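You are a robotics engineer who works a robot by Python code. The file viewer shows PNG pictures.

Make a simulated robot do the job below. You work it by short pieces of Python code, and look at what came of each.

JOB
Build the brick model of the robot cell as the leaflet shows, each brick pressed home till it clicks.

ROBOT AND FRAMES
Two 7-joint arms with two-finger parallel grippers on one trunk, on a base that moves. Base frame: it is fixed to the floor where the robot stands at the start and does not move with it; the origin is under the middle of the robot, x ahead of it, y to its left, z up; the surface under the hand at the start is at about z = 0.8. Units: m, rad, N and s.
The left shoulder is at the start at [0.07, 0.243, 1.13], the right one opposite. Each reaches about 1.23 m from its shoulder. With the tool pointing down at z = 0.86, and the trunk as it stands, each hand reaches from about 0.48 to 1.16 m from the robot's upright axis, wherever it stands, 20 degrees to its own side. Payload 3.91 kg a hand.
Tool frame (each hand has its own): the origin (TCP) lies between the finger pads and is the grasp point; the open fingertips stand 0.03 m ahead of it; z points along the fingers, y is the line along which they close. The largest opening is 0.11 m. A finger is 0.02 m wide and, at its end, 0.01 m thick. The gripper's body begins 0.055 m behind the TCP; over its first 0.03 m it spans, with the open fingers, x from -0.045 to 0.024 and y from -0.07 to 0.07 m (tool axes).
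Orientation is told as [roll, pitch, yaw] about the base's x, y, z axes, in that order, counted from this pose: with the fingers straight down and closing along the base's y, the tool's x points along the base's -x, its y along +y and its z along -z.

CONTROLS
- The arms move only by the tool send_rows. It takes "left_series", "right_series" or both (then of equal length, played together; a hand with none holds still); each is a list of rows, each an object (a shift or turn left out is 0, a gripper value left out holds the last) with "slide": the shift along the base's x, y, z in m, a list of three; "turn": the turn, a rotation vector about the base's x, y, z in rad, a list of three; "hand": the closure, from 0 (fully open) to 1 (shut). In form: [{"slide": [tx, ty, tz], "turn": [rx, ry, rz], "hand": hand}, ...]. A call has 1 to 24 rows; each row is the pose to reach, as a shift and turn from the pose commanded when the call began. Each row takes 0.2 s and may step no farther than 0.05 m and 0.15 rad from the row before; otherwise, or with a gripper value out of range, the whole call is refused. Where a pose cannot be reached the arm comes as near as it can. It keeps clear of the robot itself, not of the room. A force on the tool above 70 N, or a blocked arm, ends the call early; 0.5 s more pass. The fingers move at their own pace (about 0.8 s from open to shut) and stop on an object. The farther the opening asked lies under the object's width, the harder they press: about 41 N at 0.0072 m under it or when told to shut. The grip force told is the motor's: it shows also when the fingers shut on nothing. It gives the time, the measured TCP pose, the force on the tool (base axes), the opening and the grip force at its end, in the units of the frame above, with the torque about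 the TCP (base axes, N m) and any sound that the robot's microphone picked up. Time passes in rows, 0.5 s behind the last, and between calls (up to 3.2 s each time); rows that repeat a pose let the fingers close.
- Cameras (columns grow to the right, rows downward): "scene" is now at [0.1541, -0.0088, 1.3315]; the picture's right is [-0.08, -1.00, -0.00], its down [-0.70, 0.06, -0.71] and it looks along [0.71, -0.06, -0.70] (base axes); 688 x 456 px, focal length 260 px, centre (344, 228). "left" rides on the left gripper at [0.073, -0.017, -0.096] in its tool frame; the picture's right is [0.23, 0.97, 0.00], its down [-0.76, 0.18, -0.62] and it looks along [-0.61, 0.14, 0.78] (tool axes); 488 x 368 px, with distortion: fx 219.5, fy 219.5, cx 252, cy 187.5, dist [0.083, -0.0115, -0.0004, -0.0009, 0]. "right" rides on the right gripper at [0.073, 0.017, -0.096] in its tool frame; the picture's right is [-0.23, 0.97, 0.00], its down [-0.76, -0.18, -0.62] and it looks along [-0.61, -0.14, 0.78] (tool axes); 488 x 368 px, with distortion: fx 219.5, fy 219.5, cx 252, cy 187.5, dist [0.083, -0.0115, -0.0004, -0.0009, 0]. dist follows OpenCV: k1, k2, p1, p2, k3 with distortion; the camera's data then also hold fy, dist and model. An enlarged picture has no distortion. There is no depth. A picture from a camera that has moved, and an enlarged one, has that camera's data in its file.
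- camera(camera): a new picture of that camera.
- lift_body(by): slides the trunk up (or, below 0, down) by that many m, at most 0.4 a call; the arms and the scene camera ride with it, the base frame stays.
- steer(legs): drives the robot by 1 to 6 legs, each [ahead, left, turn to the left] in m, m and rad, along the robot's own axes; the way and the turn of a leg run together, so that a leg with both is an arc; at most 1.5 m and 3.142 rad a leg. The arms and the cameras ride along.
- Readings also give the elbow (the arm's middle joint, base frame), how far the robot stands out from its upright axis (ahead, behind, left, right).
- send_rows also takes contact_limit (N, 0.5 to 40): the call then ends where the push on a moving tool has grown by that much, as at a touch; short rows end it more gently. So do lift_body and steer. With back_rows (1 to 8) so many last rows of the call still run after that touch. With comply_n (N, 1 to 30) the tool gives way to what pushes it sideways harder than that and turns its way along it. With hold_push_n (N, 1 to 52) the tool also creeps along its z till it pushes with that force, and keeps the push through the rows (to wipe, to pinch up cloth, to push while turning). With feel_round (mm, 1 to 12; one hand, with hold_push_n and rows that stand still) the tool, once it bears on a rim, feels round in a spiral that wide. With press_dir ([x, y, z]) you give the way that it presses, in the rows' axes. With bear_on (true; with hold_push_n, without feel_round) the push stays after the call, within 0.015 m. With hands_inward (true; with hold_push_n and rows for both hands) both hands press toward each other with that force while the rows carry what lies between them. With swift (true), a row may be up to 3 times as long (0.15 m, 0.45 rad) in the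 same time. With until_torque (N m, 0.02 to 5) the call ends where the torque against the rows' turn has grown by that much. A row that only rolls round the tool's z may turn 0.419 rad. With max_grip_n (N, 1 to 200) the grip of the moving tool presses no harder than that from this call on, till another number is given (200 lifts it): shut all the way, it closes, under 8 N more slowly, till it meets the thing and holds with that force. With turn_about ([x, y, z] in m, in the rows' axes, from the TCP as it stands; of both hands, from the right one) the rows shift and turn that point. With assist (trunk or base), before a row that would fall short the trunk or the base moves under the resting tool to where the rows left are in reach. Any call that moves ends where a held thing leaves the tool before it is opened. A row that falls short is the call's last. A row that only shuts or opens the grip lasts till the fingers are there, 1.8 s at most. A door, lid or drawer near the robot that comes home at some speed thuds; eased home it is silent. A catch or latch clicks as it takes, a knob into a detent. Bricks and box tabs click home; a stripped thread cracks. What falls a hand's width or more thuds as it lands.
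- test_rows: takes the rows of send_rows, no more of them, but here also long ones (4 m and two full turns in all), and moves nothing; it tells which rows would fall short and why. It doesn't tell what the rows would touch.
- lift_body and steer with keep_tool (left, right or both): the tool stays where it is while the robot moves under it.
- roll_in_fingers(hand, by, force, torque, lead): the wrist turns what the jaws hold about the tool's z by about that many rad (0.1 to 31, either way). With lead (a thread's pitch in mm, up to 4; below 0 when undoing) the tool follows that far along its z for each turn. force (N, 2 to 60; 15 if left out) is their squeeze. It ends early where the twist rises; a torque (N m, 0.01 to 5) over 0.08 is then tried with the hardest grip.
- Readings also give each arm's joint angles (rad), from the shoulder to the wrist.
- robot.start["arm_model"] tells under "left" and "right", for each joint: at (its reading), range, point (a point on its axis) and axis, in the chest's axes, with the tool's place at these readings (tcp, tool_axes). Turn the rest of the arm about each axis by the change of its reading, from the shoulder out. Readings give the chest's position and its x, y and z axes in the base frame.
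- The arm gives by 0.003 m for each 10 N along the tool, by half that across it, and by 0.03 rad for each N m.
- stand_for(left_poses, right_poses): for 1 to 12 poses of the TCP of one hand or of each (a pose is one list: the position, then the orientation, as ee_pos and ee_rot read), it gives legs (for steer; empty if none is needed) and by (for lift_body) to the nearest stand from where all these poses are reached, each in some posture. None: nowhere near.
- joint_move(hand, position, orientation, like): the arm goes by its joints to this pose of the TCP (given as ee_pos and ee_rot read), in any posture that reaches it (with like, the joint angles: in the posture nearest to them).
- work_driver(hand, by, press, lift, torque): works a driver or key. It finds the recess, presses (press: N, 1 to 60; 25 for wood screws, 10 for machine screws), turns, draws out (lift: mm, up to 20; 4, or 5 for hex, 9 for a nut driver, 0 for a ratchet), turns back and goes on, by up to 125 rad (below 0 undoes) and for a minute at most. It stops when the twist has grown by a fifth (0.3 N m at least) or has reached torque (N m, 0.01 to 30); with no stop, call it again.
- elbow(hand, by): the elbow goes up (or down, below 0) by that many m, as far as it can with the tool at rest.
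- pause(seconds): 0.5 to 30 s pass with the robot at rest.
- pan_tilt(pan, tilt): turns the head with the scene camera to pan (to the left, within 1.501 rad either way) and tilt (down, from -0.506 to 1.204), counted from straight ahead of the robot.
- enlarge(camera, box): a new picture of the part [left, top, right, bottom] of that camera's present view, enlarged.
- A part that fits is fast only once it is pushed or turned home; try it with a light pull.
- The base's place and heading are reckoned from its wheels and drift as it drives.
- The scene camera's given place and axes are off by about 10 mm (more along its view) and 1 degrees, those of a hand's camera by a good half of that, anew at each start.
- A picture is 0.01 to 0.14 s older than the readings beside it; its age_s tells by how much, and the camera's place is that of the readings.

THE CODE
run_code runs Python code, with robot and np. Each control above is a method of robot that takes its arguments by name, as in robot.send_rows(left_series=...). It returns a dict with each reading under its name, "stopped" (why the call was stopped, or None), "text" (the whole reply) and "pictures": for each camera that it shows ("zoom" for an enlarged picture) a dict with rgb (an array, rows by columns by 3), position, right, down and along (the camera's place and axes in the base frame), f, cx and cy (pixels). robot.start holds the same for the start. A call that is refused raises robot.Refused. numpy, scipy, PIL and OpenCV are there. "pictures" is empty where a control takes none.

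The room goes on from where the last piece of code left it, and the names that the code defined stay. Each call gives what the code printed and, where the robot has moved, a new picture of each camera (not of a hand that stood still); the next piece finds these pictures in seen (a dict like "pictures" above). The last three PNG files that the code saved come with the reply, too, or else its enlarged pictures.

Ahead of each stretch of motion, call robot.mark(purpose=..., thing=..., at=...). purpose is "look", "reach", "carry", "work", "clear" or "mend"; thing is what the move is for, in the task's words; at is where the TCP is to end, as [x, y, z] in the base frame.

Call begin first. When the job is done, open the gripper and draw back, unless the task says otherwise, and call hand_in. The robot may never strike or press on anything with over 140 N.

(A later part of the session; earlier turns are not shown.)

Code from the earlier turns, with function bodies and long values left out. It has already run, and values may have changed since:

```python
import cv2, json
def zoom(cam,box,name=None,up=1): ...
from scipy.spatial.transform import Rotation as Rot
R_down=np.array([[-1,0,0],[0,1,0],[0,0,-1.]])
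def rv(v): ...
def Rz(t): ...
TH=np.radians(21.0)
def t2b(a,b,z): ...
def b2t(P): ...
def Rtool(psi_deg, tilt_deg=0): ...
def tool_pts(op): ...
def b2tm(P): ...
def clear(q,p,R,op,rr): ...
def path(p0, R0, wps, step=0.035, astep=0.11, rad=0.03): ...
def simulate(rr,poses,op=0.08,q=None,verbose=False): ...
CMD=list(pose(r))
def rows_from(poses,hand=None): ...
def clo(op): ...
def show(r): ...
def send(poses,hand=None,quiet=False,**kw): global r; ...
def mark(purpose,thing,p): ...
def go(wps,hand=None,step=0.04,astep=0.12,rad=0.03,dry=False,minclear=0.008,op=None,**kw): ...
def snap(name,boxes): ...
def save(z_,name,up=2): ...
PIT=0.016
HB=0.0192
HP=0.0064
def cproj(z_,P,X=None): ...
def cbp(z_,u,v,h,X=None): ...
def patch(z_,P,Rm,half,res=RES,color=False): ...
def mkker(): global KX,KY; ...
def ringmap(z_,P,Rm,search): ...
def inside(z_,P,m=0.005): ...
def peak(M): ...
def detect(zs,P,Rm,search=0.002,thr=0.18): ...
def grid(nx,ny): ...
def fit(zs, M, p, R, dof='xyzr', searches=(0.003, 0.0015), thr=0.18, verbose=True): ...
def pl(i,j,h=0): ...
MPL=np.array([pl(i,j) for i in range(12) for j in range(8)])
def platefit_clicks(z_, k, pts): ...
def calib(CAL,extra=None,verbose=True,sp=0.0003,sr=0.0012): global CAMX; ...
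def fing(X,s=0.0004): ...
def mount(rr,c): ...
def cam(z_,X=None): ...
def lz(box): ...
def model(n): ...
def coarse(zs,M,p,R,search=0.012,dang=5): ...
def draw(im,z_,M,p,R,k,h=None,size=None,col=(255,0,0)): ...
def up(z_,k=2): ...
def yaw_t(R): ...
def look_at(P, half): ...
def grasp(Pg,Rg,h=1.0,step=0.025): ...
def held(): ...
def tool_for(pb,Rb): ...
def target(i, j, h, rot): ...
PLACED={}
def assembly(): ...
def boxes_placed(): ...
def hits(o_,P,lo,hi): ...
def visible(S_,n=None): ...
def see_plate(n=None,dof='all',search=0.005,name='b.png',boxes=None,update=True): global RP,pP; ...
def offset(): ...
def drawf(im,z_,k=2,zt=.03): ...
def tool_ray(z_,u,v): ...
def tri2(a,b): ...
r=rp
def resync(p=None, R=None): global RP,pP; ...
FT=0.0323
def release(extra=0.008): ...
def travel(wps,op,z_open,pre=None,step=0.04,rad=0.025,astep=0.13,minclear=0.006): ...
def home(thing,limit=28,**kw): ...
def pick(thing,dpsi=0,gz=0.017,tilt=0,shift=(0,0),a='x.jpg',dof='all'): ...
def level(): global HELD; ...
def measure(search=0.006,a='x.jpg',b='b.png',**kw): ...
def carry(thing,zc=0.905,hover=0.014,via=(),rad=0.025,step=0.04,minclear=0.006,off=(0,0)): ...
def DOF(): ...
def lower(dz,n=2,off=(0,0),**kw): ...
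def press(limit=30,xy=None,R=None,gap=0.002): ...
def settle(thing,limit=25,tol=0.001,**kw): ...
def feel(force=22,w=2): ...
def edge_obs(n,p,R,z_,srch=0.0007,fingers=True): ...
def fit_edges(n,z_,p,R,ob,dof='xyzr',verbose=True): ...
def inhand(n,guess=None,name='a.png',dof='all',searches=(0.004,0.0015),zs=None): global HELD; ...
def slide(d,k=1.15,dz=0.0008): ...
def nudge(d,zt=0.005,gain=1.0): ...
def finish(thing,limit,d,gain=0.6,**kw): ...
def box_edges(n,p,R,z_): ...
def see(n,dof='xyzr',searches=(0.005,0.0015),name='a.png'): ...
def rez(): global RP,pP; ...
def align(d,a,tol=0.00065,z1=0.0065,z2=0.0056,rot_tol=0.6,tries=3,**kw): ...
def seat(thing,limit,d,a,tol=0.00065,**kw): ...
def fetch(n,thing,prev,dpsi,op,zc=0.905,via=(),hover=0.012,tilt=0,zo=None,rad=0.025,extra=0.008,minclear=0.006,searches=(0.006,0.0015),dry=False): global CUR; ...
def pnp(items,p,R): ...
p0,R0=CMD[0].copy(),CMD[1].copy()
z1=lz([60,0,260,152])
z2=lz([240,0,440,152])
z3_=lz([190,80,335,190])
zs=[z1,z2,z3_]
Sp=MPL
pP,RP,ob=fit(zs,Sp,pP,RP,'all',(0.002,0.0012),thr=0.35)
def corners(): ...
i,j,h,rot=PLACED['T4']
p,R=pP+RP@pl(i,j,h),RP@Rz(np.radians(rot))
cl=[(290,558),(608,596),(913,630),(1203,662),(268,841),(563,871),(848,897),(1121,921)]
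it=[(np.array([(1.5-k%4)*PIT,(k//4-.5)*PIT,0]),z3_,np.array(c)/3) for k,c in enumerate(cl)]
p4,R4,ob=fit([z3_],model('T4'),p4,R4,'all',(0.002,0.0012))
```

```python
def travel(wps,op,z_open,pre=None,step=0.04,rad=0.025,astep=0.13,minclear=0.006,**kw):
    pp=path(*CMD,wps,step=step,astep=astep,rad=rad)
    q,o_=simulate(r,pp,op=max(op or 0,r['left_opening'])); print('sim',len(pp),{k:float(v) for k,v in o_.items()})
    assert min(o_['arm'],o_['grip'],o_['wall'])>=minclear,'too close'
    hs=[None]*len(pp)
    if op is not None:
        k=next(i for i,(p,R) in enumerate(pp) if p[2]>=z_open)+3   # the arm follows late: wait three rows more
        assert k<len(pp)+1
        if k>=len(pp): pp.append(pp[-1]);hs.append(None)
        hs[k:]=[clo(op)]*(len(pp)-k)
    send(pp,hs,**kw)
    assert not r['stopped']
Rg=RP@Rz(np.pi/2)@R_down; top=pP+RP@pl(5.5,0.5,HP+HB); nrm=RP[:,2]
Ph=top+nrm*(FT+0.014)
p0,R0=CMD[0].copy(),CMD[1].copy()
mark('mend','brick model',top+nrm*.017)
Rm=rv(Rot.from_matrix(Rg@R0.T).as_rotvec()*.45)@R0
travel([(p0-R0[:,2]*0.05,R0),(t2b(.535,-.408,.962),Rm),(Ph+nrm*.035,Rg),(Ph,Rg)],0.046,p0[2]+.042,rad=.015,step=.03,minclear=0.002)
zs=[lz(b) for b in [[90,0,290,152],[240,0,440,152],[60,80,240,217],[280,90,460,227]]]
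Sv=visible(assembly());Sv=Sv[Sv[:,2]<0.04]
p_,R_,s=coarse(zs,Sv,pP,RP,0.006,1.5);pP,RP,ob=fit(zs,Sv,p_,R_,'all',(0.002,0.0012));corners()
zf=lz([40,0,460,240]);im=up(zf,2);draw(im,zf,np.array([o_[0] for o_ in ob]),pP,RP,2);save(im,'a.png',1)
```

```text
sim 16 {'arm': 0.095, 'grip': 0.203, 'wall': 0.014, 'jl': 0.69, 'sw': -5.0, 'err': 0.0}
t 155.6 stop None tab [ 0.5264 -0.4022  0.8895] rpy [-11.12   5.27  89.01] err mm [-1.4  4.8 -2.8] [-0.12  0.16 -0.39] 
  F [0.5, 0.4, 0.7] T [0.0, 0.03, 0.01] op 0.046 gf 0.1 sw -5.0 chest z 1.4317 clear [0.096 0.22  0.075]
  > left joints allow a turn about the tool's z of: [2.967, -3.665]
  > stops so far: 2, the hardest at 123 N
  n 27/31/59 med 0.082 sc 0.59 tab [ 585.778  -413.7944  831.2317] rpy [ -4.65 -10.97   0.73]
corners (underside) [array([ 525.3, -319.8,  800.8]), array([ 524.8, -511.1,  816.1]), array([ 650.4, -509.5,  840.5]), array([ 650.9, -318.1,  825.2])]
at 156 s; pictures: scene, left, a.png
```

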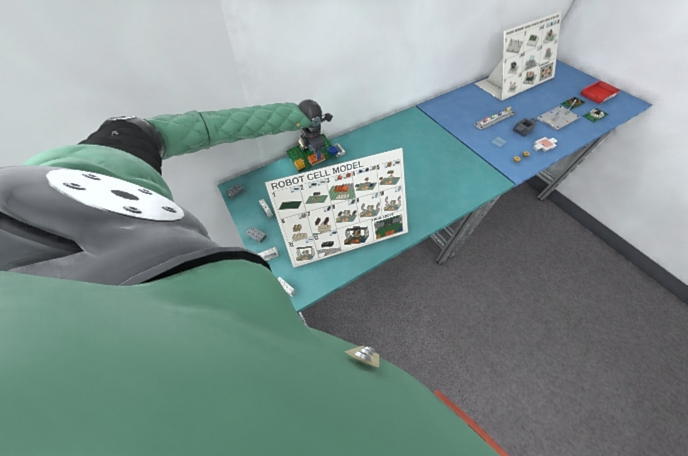

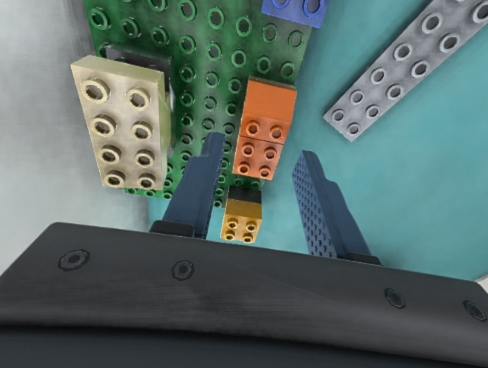

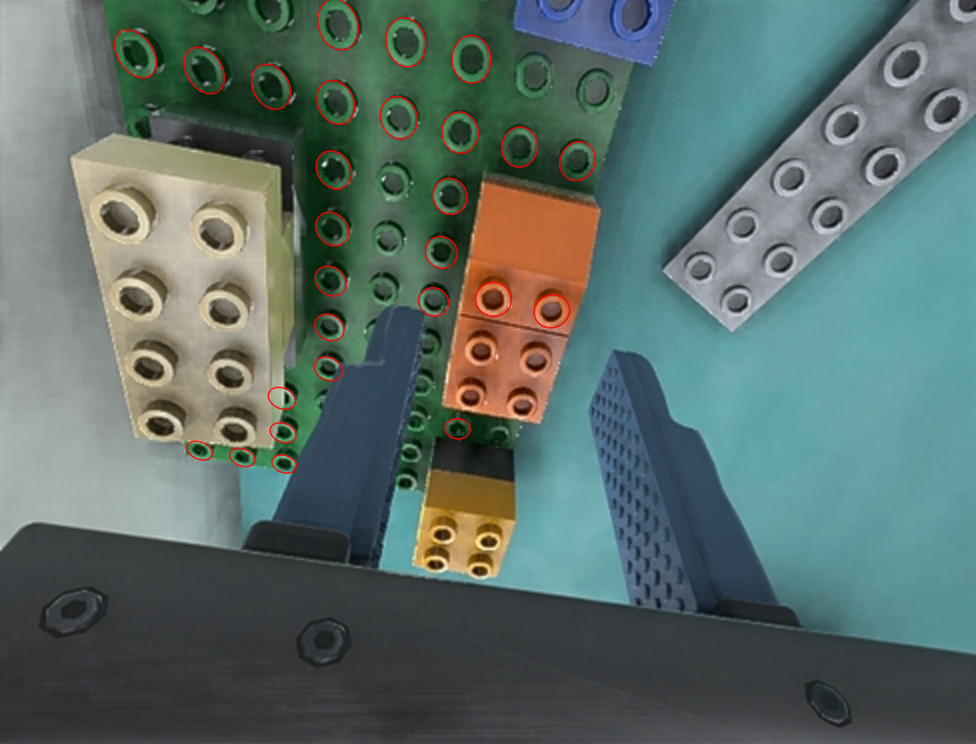

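```python
Rg=RP@Rz(np.pi/2)@R_down; top=pP+RP@pl(5.5,0.5,HP+HB); nrm=RP[:,2]
Pg=top+nrm*0.0125-Rg@[0,0.0003,0]
pp=path(*CMD,[(Pg+nrm*.018,Rg),(Pg,Rg)],step=0.014,rad=0.004)
send(pp+[pp[-1]],contact_limit=6)
def refit(name='a.png',search=0.004,hmax=0.04):
    global pP,RP
    zs=[lz(b) for b in [[90,0,290,152],[240,0,440,152],[60,80,240,217],[280,90,460,227]]]
    Sv=visible(assembly());Sv=Sv[Sv[:,2]<hmax]
    p_,R_,s=coarse(zs,Sv,pP,RP,search,1.5);pP,RP,ob=fit(zs,Sv,p_,R_,'all',(0.003,0.002,0.0012),thr=0.3);corners()
    zf=lz([40,0,460,240]);im=up(zf,2);draw(im,zf,np.array([o_[0] for o_ in ob]),pP,RP,2);save(im,name,1)
    print('orange top in tool',CMD[1].T@(pP+RP@pl(5.5,0.5,HP+HB)-CMD[0])*1e3)
refit()
```

```text
t 157.4 stop None tab [ 0.5335 -0.4077  0.8558] rpy [-10.6    4.93  89.47] err mm [ 0.4  4.1 -3.6] [-0.48  0.25 -0.41] 
  F [0.4, -1.0, 0.0] T [0.01, 0.01, -0.04] op 0.046 gf 0.0 sw -5.0 chest z 1.4317 clear [0.086 0.243 0.068]
  > left joints allow a turn about the tool's z of: [2.967, -3.665]
  > stops so far: 2, the hardest at 123 N
  n 18/20/49 med 0.096 sc 0.62 tab [ 585.7251 -413.1759  831.3129] rpy [ -4.3  -11.05   0.67]
corners (underside) [array([ 525.3, -319. ,  801.4]), array([ 524.7, -510.4,  815.5]), array([ 650.3, -509. ,  840.1]), array([ 650.9, -317.5,  825.9])]
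orange top in tool [-0.5164  0.3626 12.4256]
at 157 s; pictures: scene, left, a.png
```

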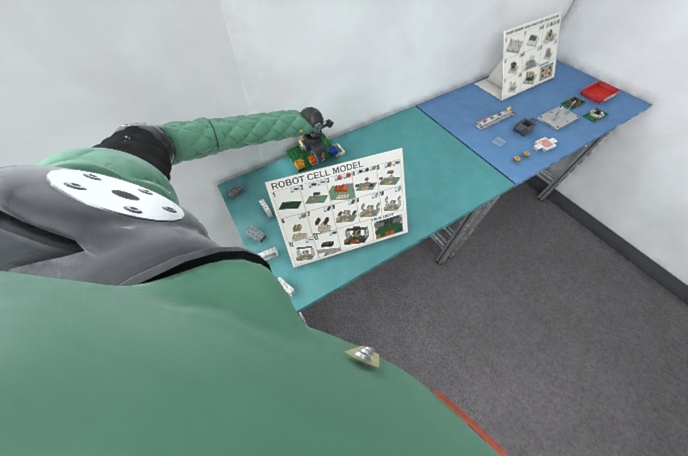

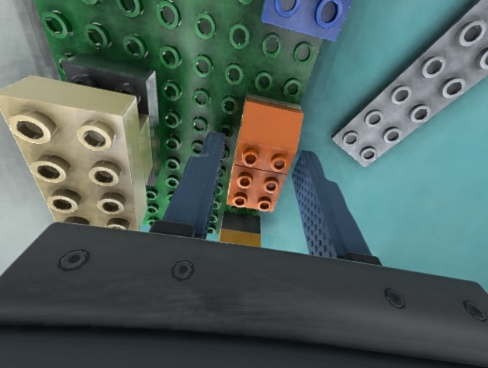

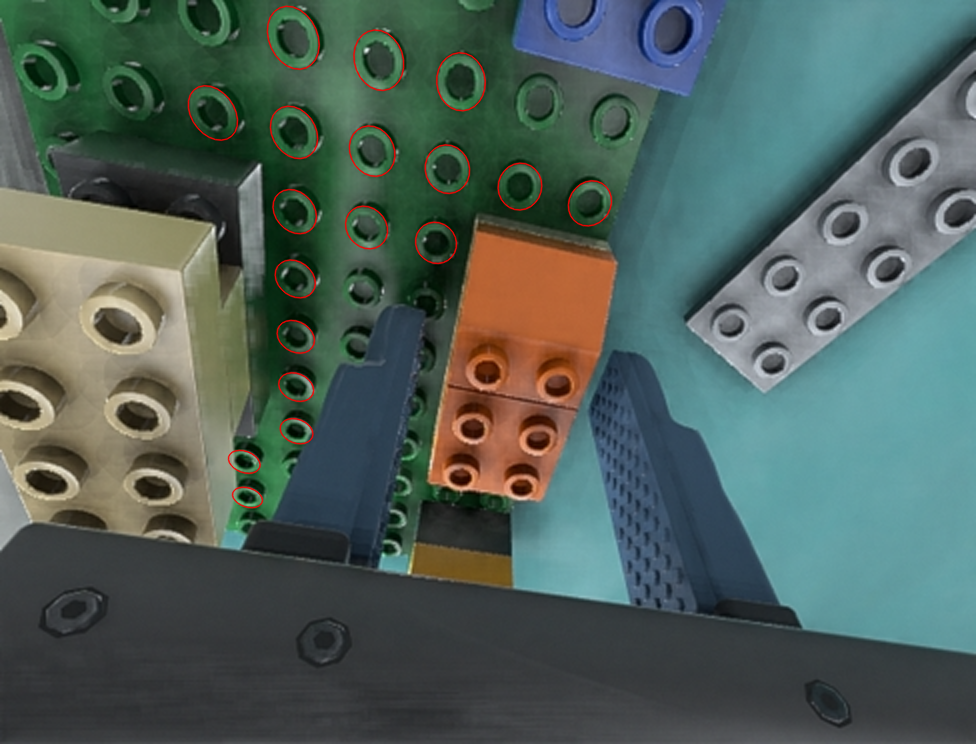

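```python
send([(CMD[0].copy(),CMD[1].copy())],1.0)
PH=(CMD[1].T@(pP-CMD[0]),CMD[1].T@RP)
def tool_for_plate(p,R): Rt=R@PH[1].T; return p-Rt@PH[0],Rt
pA,RA=pP.copy(),RP.copy();pB,RB=t2b(.574,-.413,.862),Rz(TH+np.radians(1.0))
w=Rot.from_matrix(RB@RA.T).as_rotvec();poses=[]
for t in(.08,.22,.4,.6,.8,.94,1):
    pP,RP=pA+t*(pB-pA),rv(w*t)@RA;poses.append(tool_for_plate(pP,RP))
corners()
send(poses,contact_limit=12)
pP,RP=CMD[0]+CMD[1]@PH[0],CMD[1]@PH[1]
refit()
zS=zoom('scene',[260,105,380,185],'b.png',2)
```

```text
t 158.2 stop None tab [ 0.5336 -0.4081  0.8558] rpy [-10.83   4.47  89.41] err mm [ 0.6  3.7 -3.6] [ 0.03  0.2  -0.45] 
  F [1.3, 0.0, 0.2] T [0.02, -0.02, 0.03] op 0.0309 gf 40.9 sw -5.0 chest z 1.4317 clear [0.085 0.243 0.068]
  > left_mean force: [0.0, 0.09, 0.02]
  > left joints allow a turn about the tool's z of: [2.967, -3.665]
  > stops so far: 2, the hardest at 123 N
corners (underside) [array([ 508.3, -318.1,  851.2]), array([ 511.7, -510.1,  851.2]), array([ 639.7, -507.9,  851.2]), array([ 636.3, -315.9,  851.2])]
t 160.3 stop None tab [ 0.5285 -0.4088  0.8967] rpy [ 0.46  0.52 90.67] err mm [ 0.   5.8 -3.3] [-0.31  0.29 -0.4 ] 
  F [0.7, 1.0, -1.0] T [-0.01, 0.08, 0.01] op 0.031 gf 41.6 sw -8.0 chest z 1.4324 clear [0.11  0.236 0.061]
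  > left joints allow a turn about the tool's z of: [2.793, -3.665]
  > stops so far: 2, the hardest at 123 N
  n 25/26/55 med 0.066 sc 0.66 tab [ 574.0586 -412.9625  862.0324] rpy [-0.46  0.16  1.07]
corners (underside) [array([ 508.3, -318.3,  850.6]), array([ 511.8, -510.2,  852.2]), array([ 639.8, -507.8,  851.8]), array([ 636.2, -315.9,  850.3])]
orange top in tool [-0.7019  0.2311 12.2572]
at 160 s; pictures: scene, left, a.png, b.png
```

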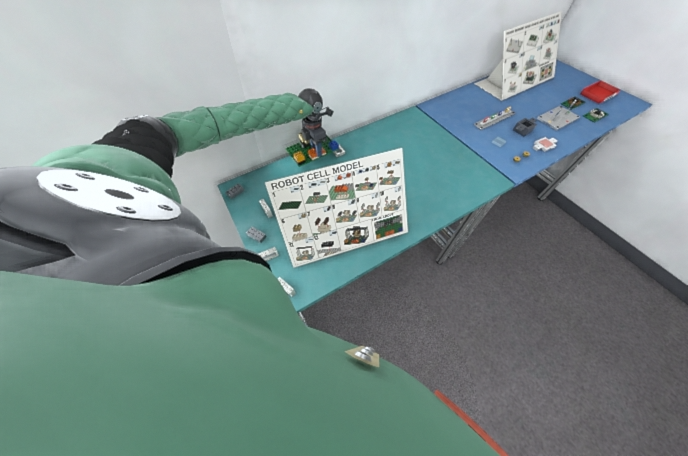

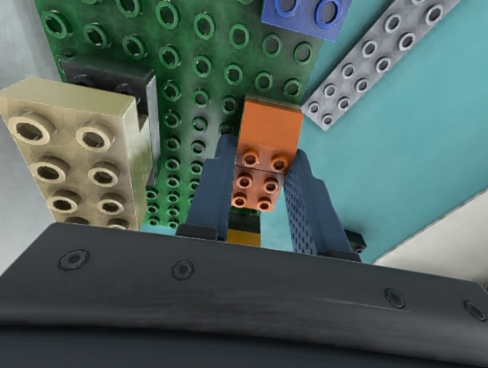

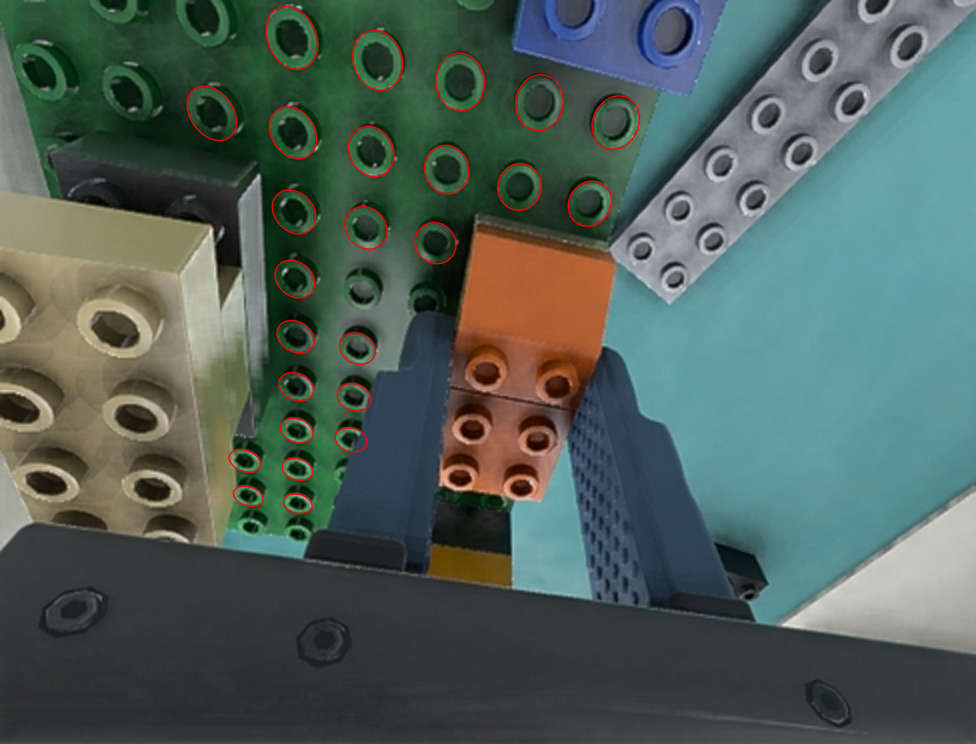

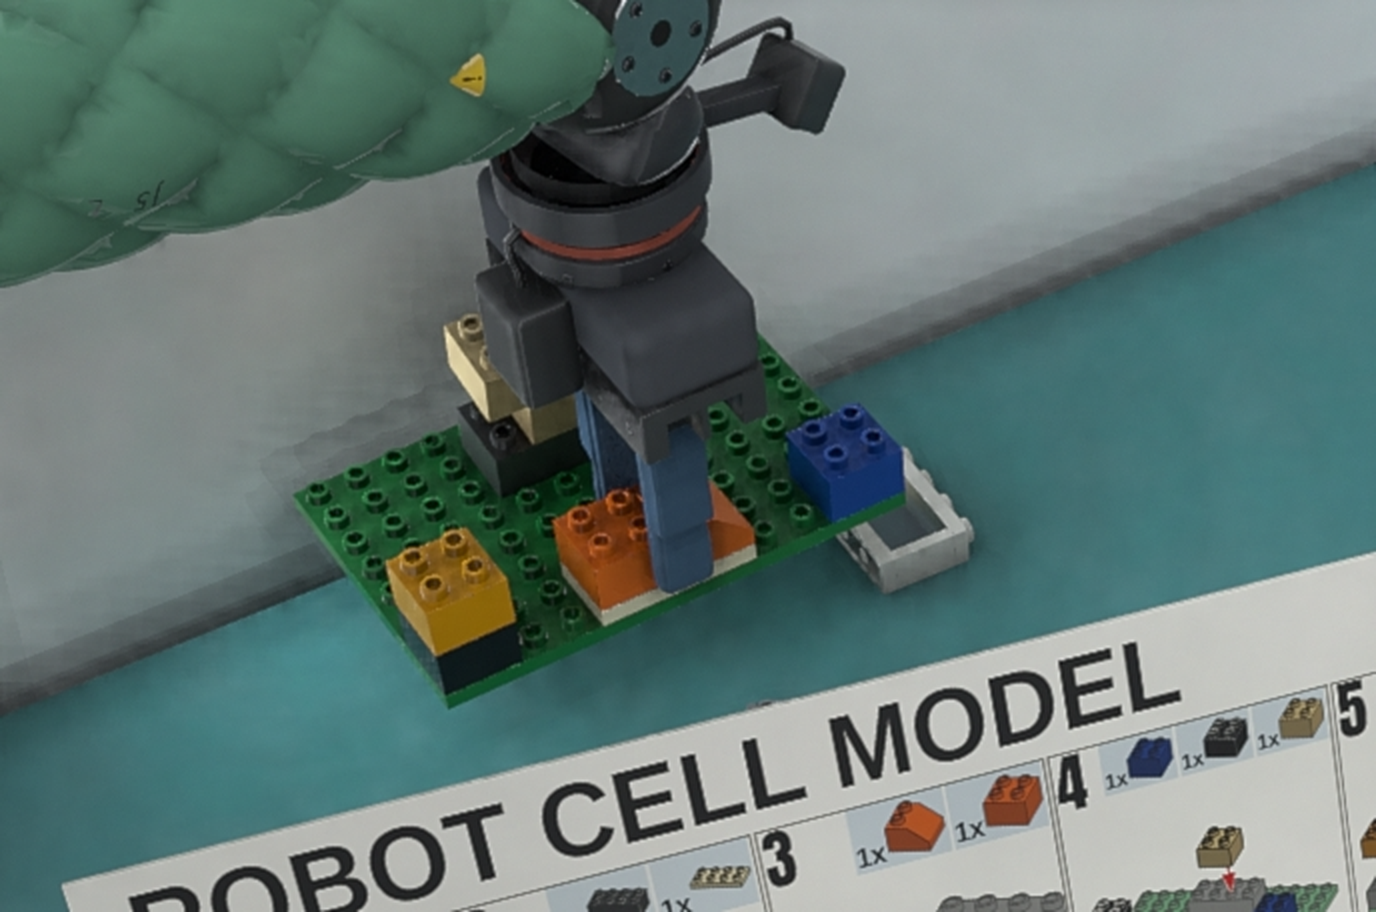

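```python
sh=np.array([.0012,.0068,-.003]);CMD[0]=CMD[0]+sh;pP=pP+sh
PH=(CMD[1].T@(pP-CMD[0]),CMD[1].T@RP)
RB=Rz(TH+np.radians(1.0))
Pt,Rt=tool_for_plate(t2b(.541,-.231,.807),RB)
mark('mend','brick model',Pt)
travel([(Pt+[0,0,.045],Rt),(Pt+[0,0,.012],Rt)],None,0,step=0.025,rad=.02)
pP,RP=CMD[0]+CMD[1]@PH[0],CMD[1]@PH[1]
zS=zoom('scene',[230,115,370,208],'b.png',2)
```

```text
sim 10 {'arm': 0.109, 'grip': 0.169, 'wall': 0.063, 'jl': 0.68, 'sw': 13.0, 'err': 0.0}
t 162.9 stop None tab [ 0.4909 -0.2355  0.8553] rpy [ 0.11  0.23 90.73] err mm [-1.1 -3.5 -1.6] [-0.4   0.06 -0.27] 
  F [-0.6, -0.2, -1.2] T [-0.02, 0.06, 0.02] op 0.031 gf 41.4 sw 13.0 chest z 1.4335 clear [0.107 0.18  0.1  ]
  > left joints allow a turn about the tool's z of: [2.793, -3.142]
  > stops so far: 2, the hardest at 123 N
at 163 s; pictures: scene, left, b.png
```

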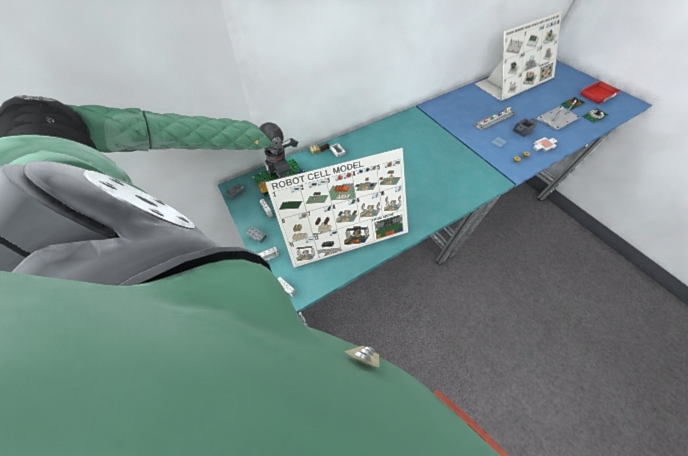

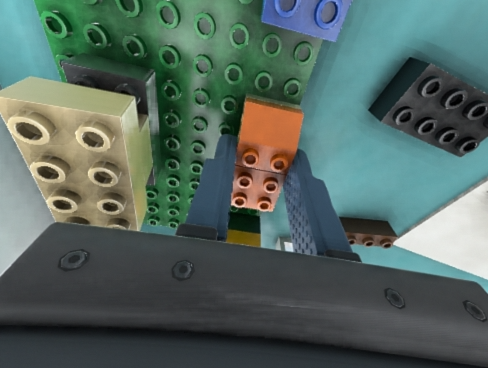

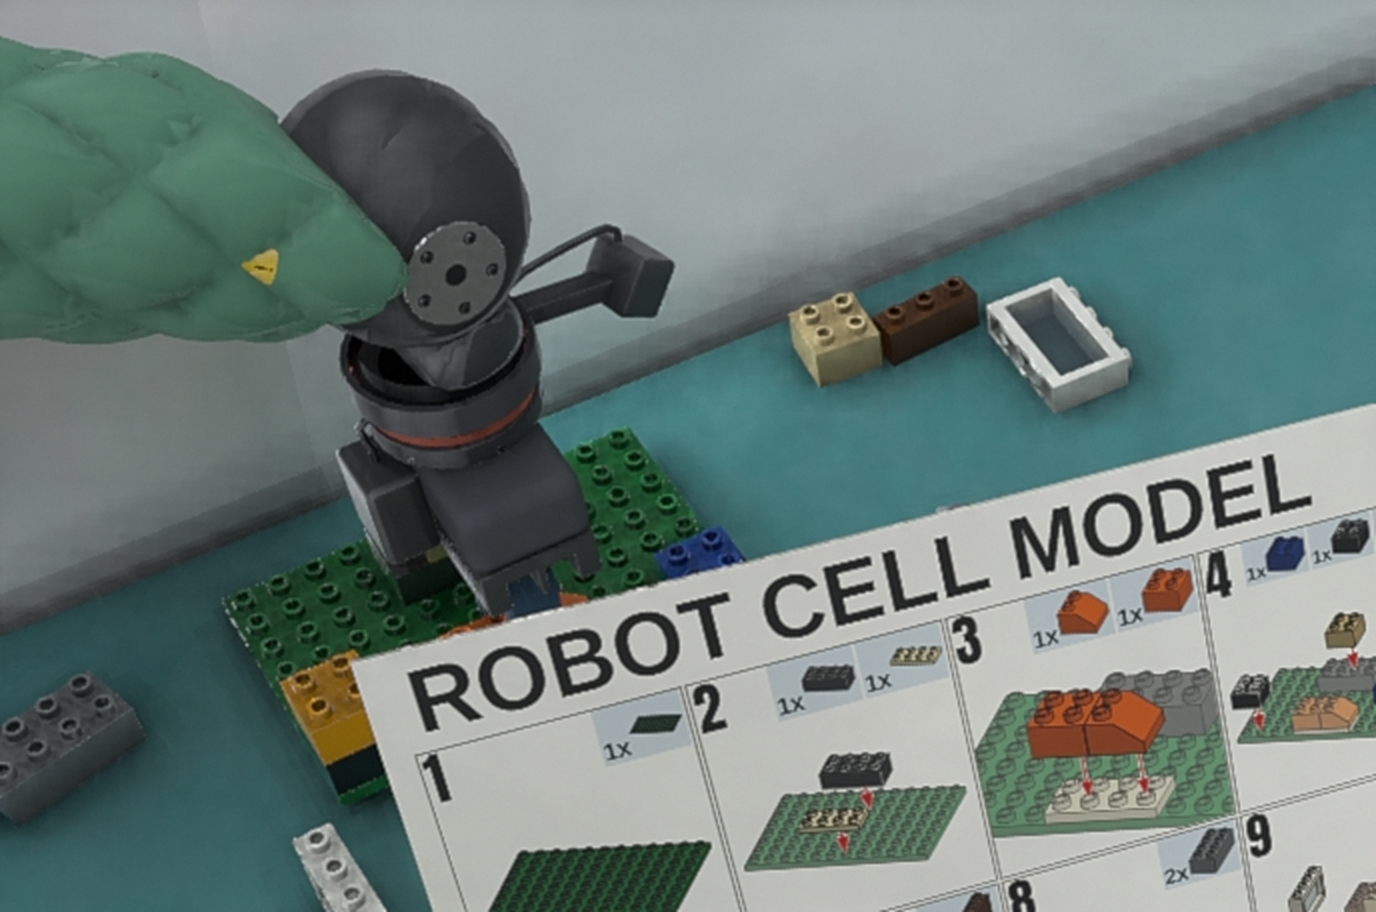

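```python
p0,R0=CMD[0].copy(),CMD[1].copy()
send([(p0-[0,0,d],R0) for d in(.004,.007,.010,.012,.014,.016,.018)],contact_limit=5)
if r['stopped']: CMD[0]=np.r_[p0[:2],r['left_ee_pos'][2]]
pP,RP=CMD[0]+CMD[1]@PH[0],CMD[1]@PH[1]
refit()
```

```text
t 164.6 stop stopped in row 6 (left hand): the force on the tool changed by as much as was asked; the commanded pose now lies on the row's line, as far along as the tool got tab [ 0.4913 -0.2345  0.8459] rpy [ 0.06 -0.17 90.78] err mm [-1.1 -2.5  7. ] [-0.01  0.15 -0.22] 
  F [0.5, -0.2, -0.7] T [0.05, 0.01, 0.0] op 0.031 gf 41.3 sw 12.0 chest z 1.4335 clear [0.105 0.185 0.099]
  > left joints allow a turn about the tool's z of: [2.793, -3.142]
  > stops so far: 2, the hardest at 123 N
  > stopped in row 6 (left hand): the force on the tool changed by as much as was asked; the commanded pose now lies on the row's line, as far along as the tool got
  n 22/24/55 med 0.070 sc 0.65 tab [ 541.0177 -231.0514  808.0271] rpy [0.04 0.04 0.98]
corners (underside) [array([ 475.4, -136.2,  797.3]), array([ 478.7, -328.1,  797.2]), array([ 606.6, -325.9,  797.1]), array([ 603.4, -134. ,  797.2])]
orange top in tool [-0.649   0.1952 12.2384]
at 165 s; pictures: scene, left, a.png
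```

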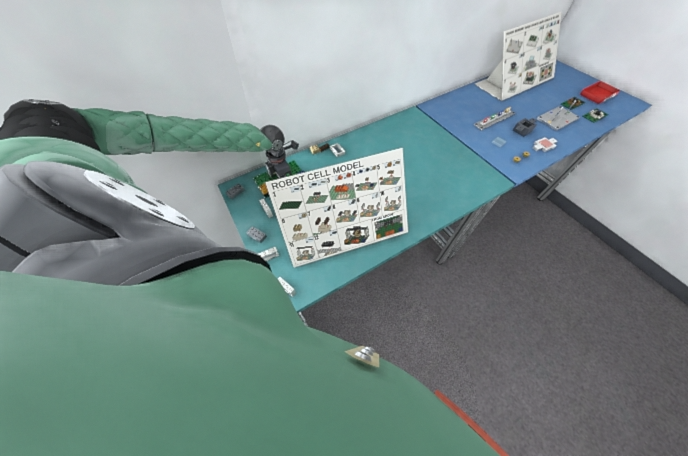

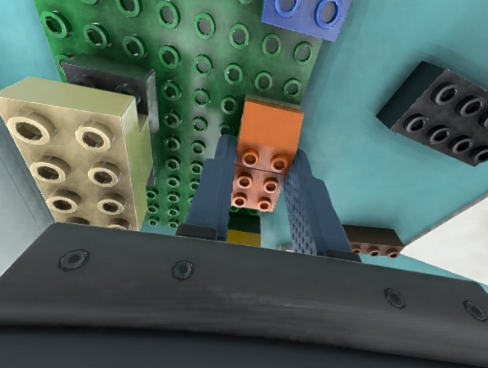

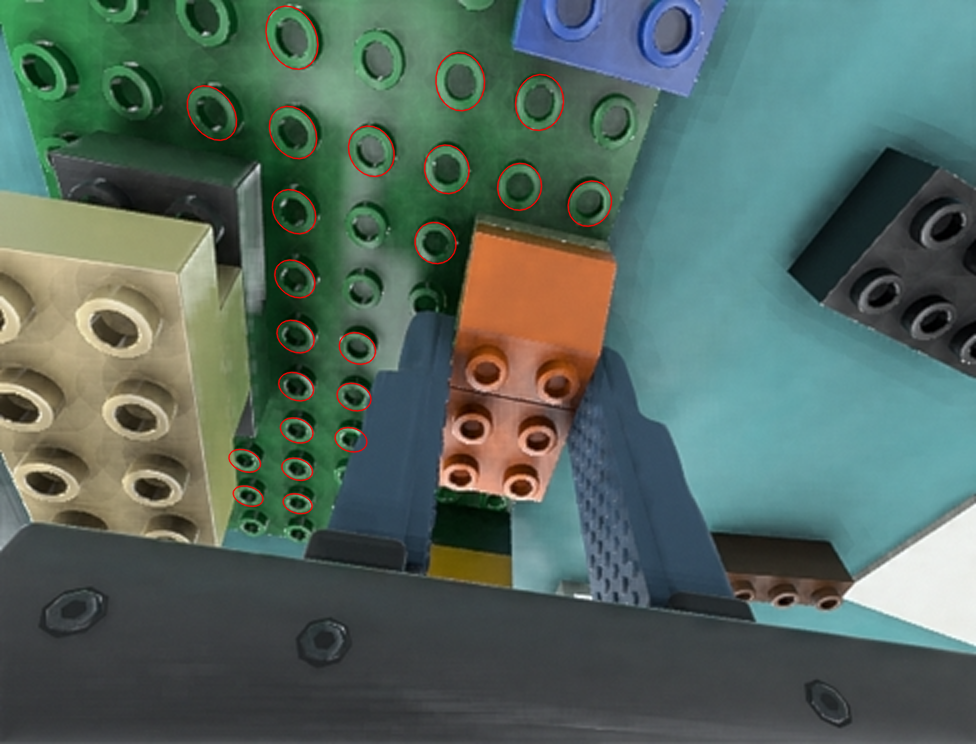

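```python
TGT=(5.5,0.5,HP+HB,0);rez()
ps,hs=release(0.008);send(ps,hs,quiet=True)
i,j,h,rot=PLACED['T4'];p4=pP+RP@(pl(i,j,h)+[-.0078,0,.0016]);R4=RP@rv([0,np.radians(-8.4),0])@Rz(np.radians(rot))
Rg=R4@Rz(np.pi/2)@R_down;Ph=p4+R4[:,2]*(FT+.012)
mark('mend','black 2x4 and tan bricks',p4+R4[:,2]*.014)
travel([(np.r_[CMD[0][:2],.925],CMD[1]),(t2b(.535,-.231,.94),Rtool(30,4)),(Ph+R4[:,2]*.018,Rg),(Ph,Rg)],0.078,0.87,rad=.015,step=.035)
refit(name='a.png')
z_=look_at(p4+model('T4')@R4.T,.018);p4,R4,s=coarse([z_],model('T4'),p4,R4,.006,3);p4,R4,ob=fit([z_],model('T4'),p4,R4,'all',(.002,.0012))
p,R=pP+RP@pl(i,j,h),RP@Rz(np.radians(rot))
print('T4 vs home: mm',RP.T@(p4-p)*1e3,'deg',np.degrees(RP.T@Rot.from_matrix(R4@R.T).as_rotvec()))
z_=lz([195,50,345,165]);im=up(z_,3);draw(im,z_,[],pP+RP@pl(5.5,5.5,HB),R,3,HB,(4,2));save(im,'b.png',1)
zoom('scene',[250,150,295,180],'c.png',2)
```

```text
sim 16 {'arm': 0.11, 'grip': 0.156, 'wall': 0.049, 'jl': 0.76, 'sw': 13.0, 'err': 0.0}
t 169.5 stop None tab [ 0.5557 -0.233   0.9116] rpy [ 0.52 -8.19  1.  ] err mm [-2.  -3.2  1.6] [0.4  0.38 0.09] 
  F [0.8, 0.7, 0.1] T [-0.05, 0.01, -0.01] op 0.0778 gf 0.0 sw 13.0 chest z 1.4335 clear [0.149 0.171 0.055]
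  > left joints allow a turn about the tool's z of: [1.222, -4.712]
  > stops so far: 2, the hardest at 123 N
  n 52/52/70 med 0.058 sc 0.74 tab [ 543.821  -230.6572  806.6621] rpy [-0.43 -0.22  0.55]
corners (underside) [array([ 479. , -135.4,  794.9]), array([ 480.8, -327.3,  796.3]), array([ 608.8, -326.1,  796.8]), array([ 606.9, -134.1,  795.4])]
orange top in tool [73.7236  0.904  67.9047]
  n 8/8/8 med 0.012 sc 0.79 tab [ 567.696  -229.9824  866.064 ] rpy [  8.65  -0.42 -90.  ]
T4 vs home: mm [-7.894   0.0004  1.7125] deg [-0.0355 -8.4301 -0.5464]
at 169 s; pictures: scene, left, a.png, b.png, c.png
```

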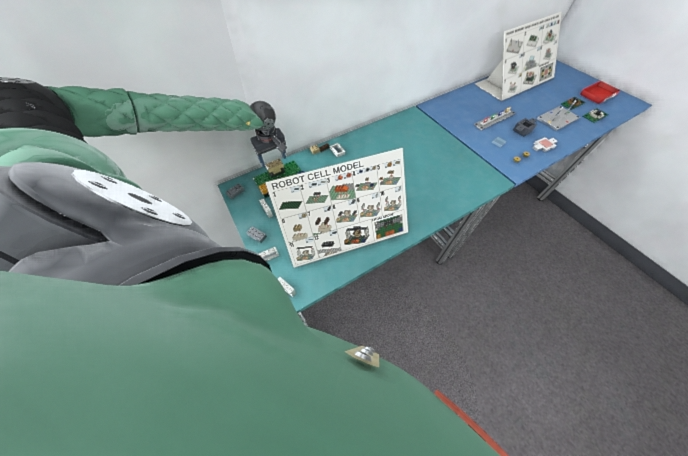

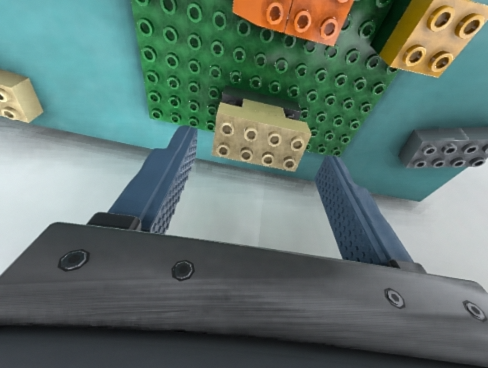

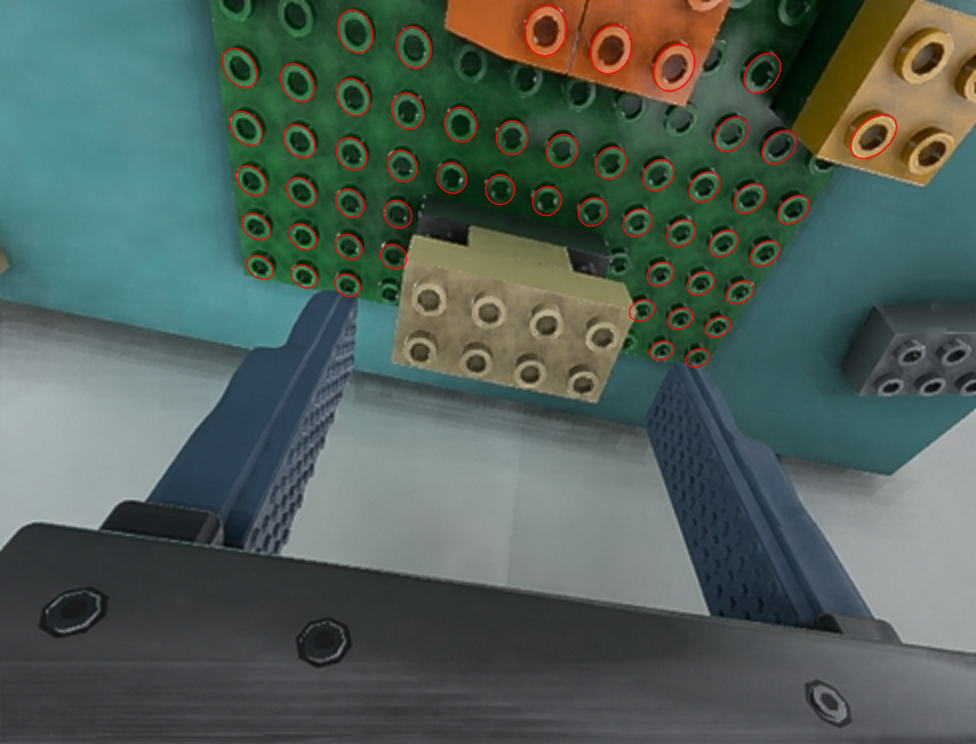

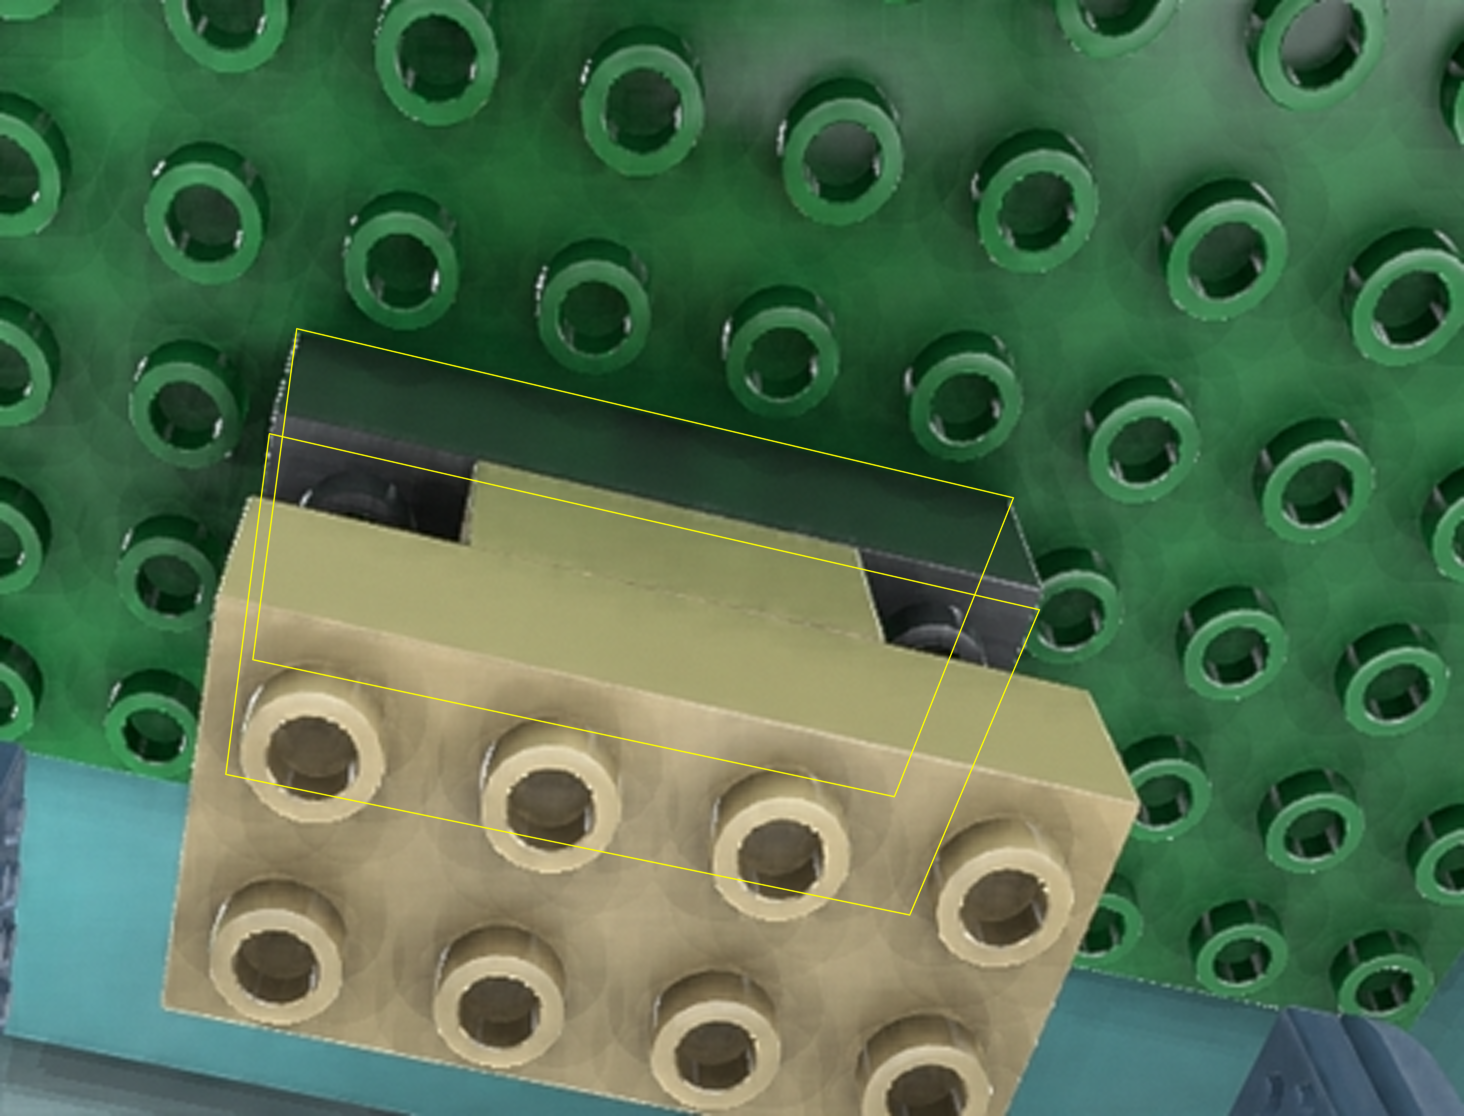

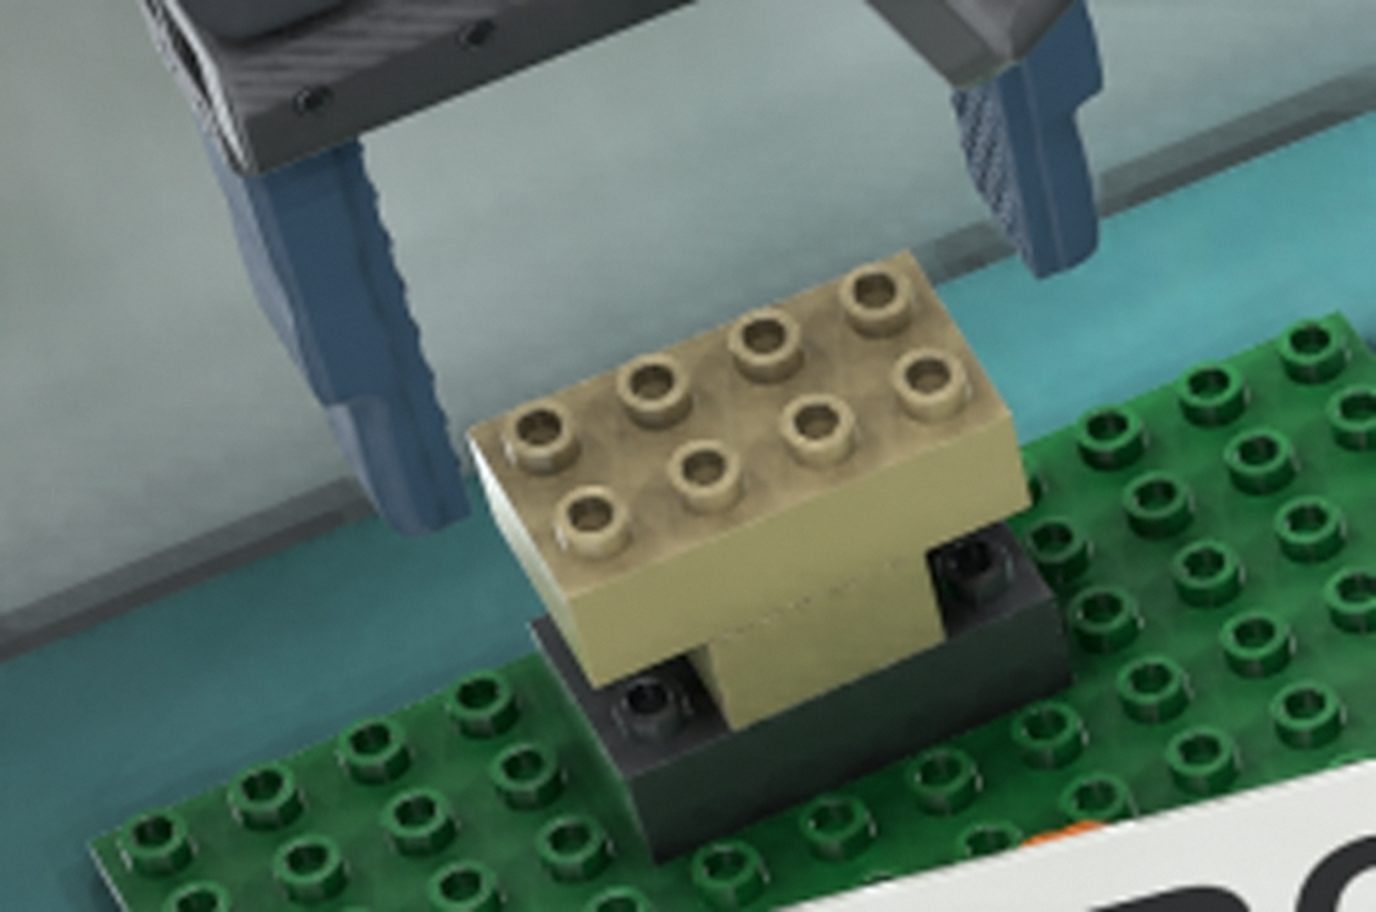

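```python
CUR='T4';TGT=PLACED['T4']
Rg=R4@Rz(np.pi/2)@R_down;Pg=p4+R4[:,2]*0.0135-Rg@[0,0.0003,0]
pp=path(*CMD,[(Pg+R4[:,2]*.016,Rg),(Pg,Rg)],step=0.018,rad=0.004)
send(pp+[pp[-1]]*2,[None]*(len(pp)+1)+[1.0])
inhand('T4',guess=(p4,R4),name='x.jpg');see_plate('T4',search=.004,name='b.png');d,a=offset()
```

```text
t 171.3 stop None tab [ 0.5641 -0.2318  0.8806] rpy [ 0.17 -8.37 -0.32] err mm [-0.9 -2.1  1.2] [ 0.45  0.48 -0.29] 
  F [-0.1, -0.5, 0.6] T [0.0, -0.03, 0.02] op 0.0627 gf 41.0 sw 13.0 chest z 1.4335 clear [0.146 0.188 0.047]
  > left_mean force: [0.16, 0.14, 0.25]
  > left joints allow a turn about the tool's z of: [1.222, -4.712]
  > stops so far: 2, the hardest at 123 N
  edges [('bot1-1', -0.04), ('bot1-1', -0.0), ('top1+1', 0.05), ('top1+1', 0.03)]
  studs 8 [ 0.56  0.19 13.16] in tool mm [ 0.7   0.15 12.94] rpy [  9.14  -0.46 -89.68]
  n 46/46/46 med 0.040 sc 0.75 tab [ 543.2796 -230.9307  806.9442] rpy [-0.42 -0.44  0.95]
offset of underside from home mm [-4.44 -0.08  2.05] deg [-0.09 -8.69 -0.62]
at 171 s; pictures: scene, left, b.png
```

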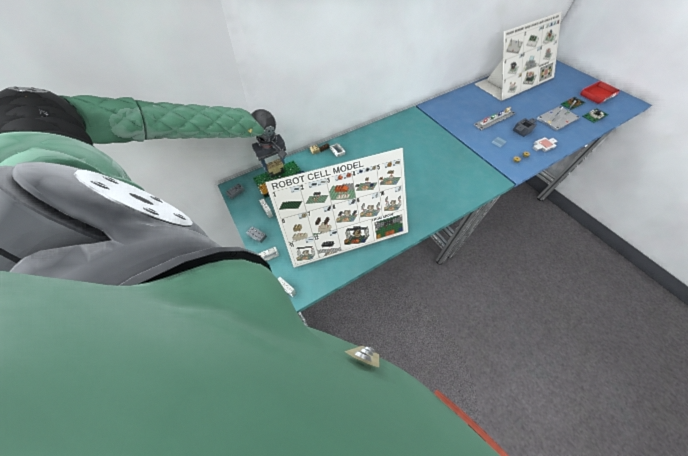

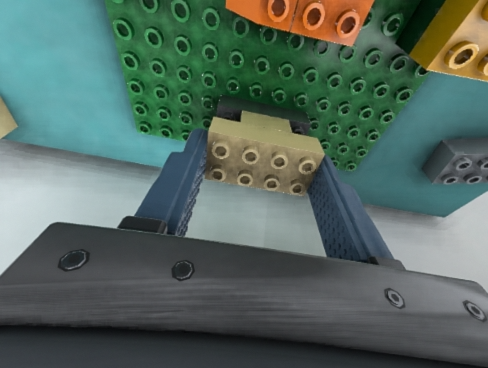

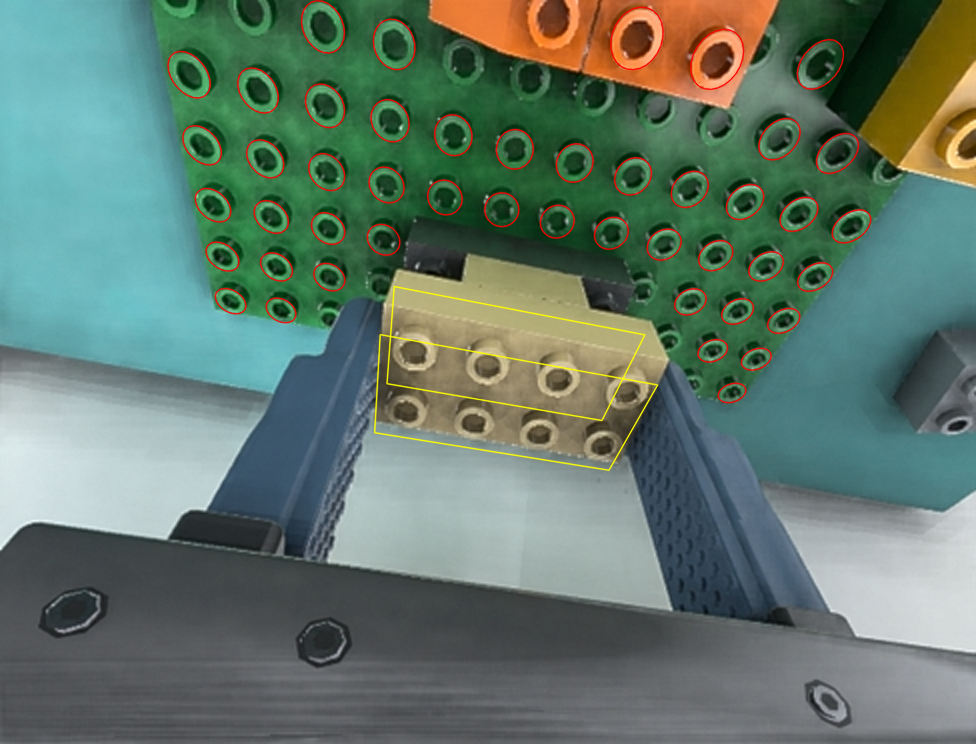

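```python
pb,Rb=target(*TGT);Pt,Rt=tool_for(pb,Rb);p0,R0=CMD[0].copy(),CMD[1].copy()
w=Rot.from_matrix(Rt@R0.T).as_rotvec();print((Pt-p0)*1e3,np.degrees(w))
poses=[(p0+(Pt-p0)*t-[0,0,dz],rv(w*t)@R0) for t,dz in[(0,.002),(.1,.004),(.3,.005),(.55,.0055),(.8,.006),(1,.0065),(1,.009),(1,.012),(1,.015)]]
send(poses,contact_limit=32)
if r['stopped']: CMD[0]=np.r_[CMD[0][:2],r['left_ee_pos'][2]-.0005]
```

```text
[ 9.1552  3.6771 -1.6815] [-3.172   8.0934  0.5562]
t 174.0 stop stopped in row 9 (left hand): the force on the tool changed by as much as was asked; the commanded pose now lies on the row's line, as far along as the tool got tab [ 0.5747 -0.2336  0.8799] rpy [-0.11  0.23  0.26] err mm [ 0.5 -3.6 17.2] [ 0.23  0.29 -0.37] 
  F [1.2, 0.7, 4.9] T [0.04, 0.0, -0.01] op 0.0627 gf 41.0 sw 11.0 chest z 1.4333 clear [0.17  0.21  0.021]
  > left joints allow a turn about the tool's z of: [1.047, -4.887]
  > heard: click, click
  > stops so far: 2, the hardest at 123 N
  > stopped in row 9 (left hand): the force on the tool changed by as much as was asked; the commanded pose now lies on the row's line, as far along as the tool got
at 174 s; pictures: scene, left
```

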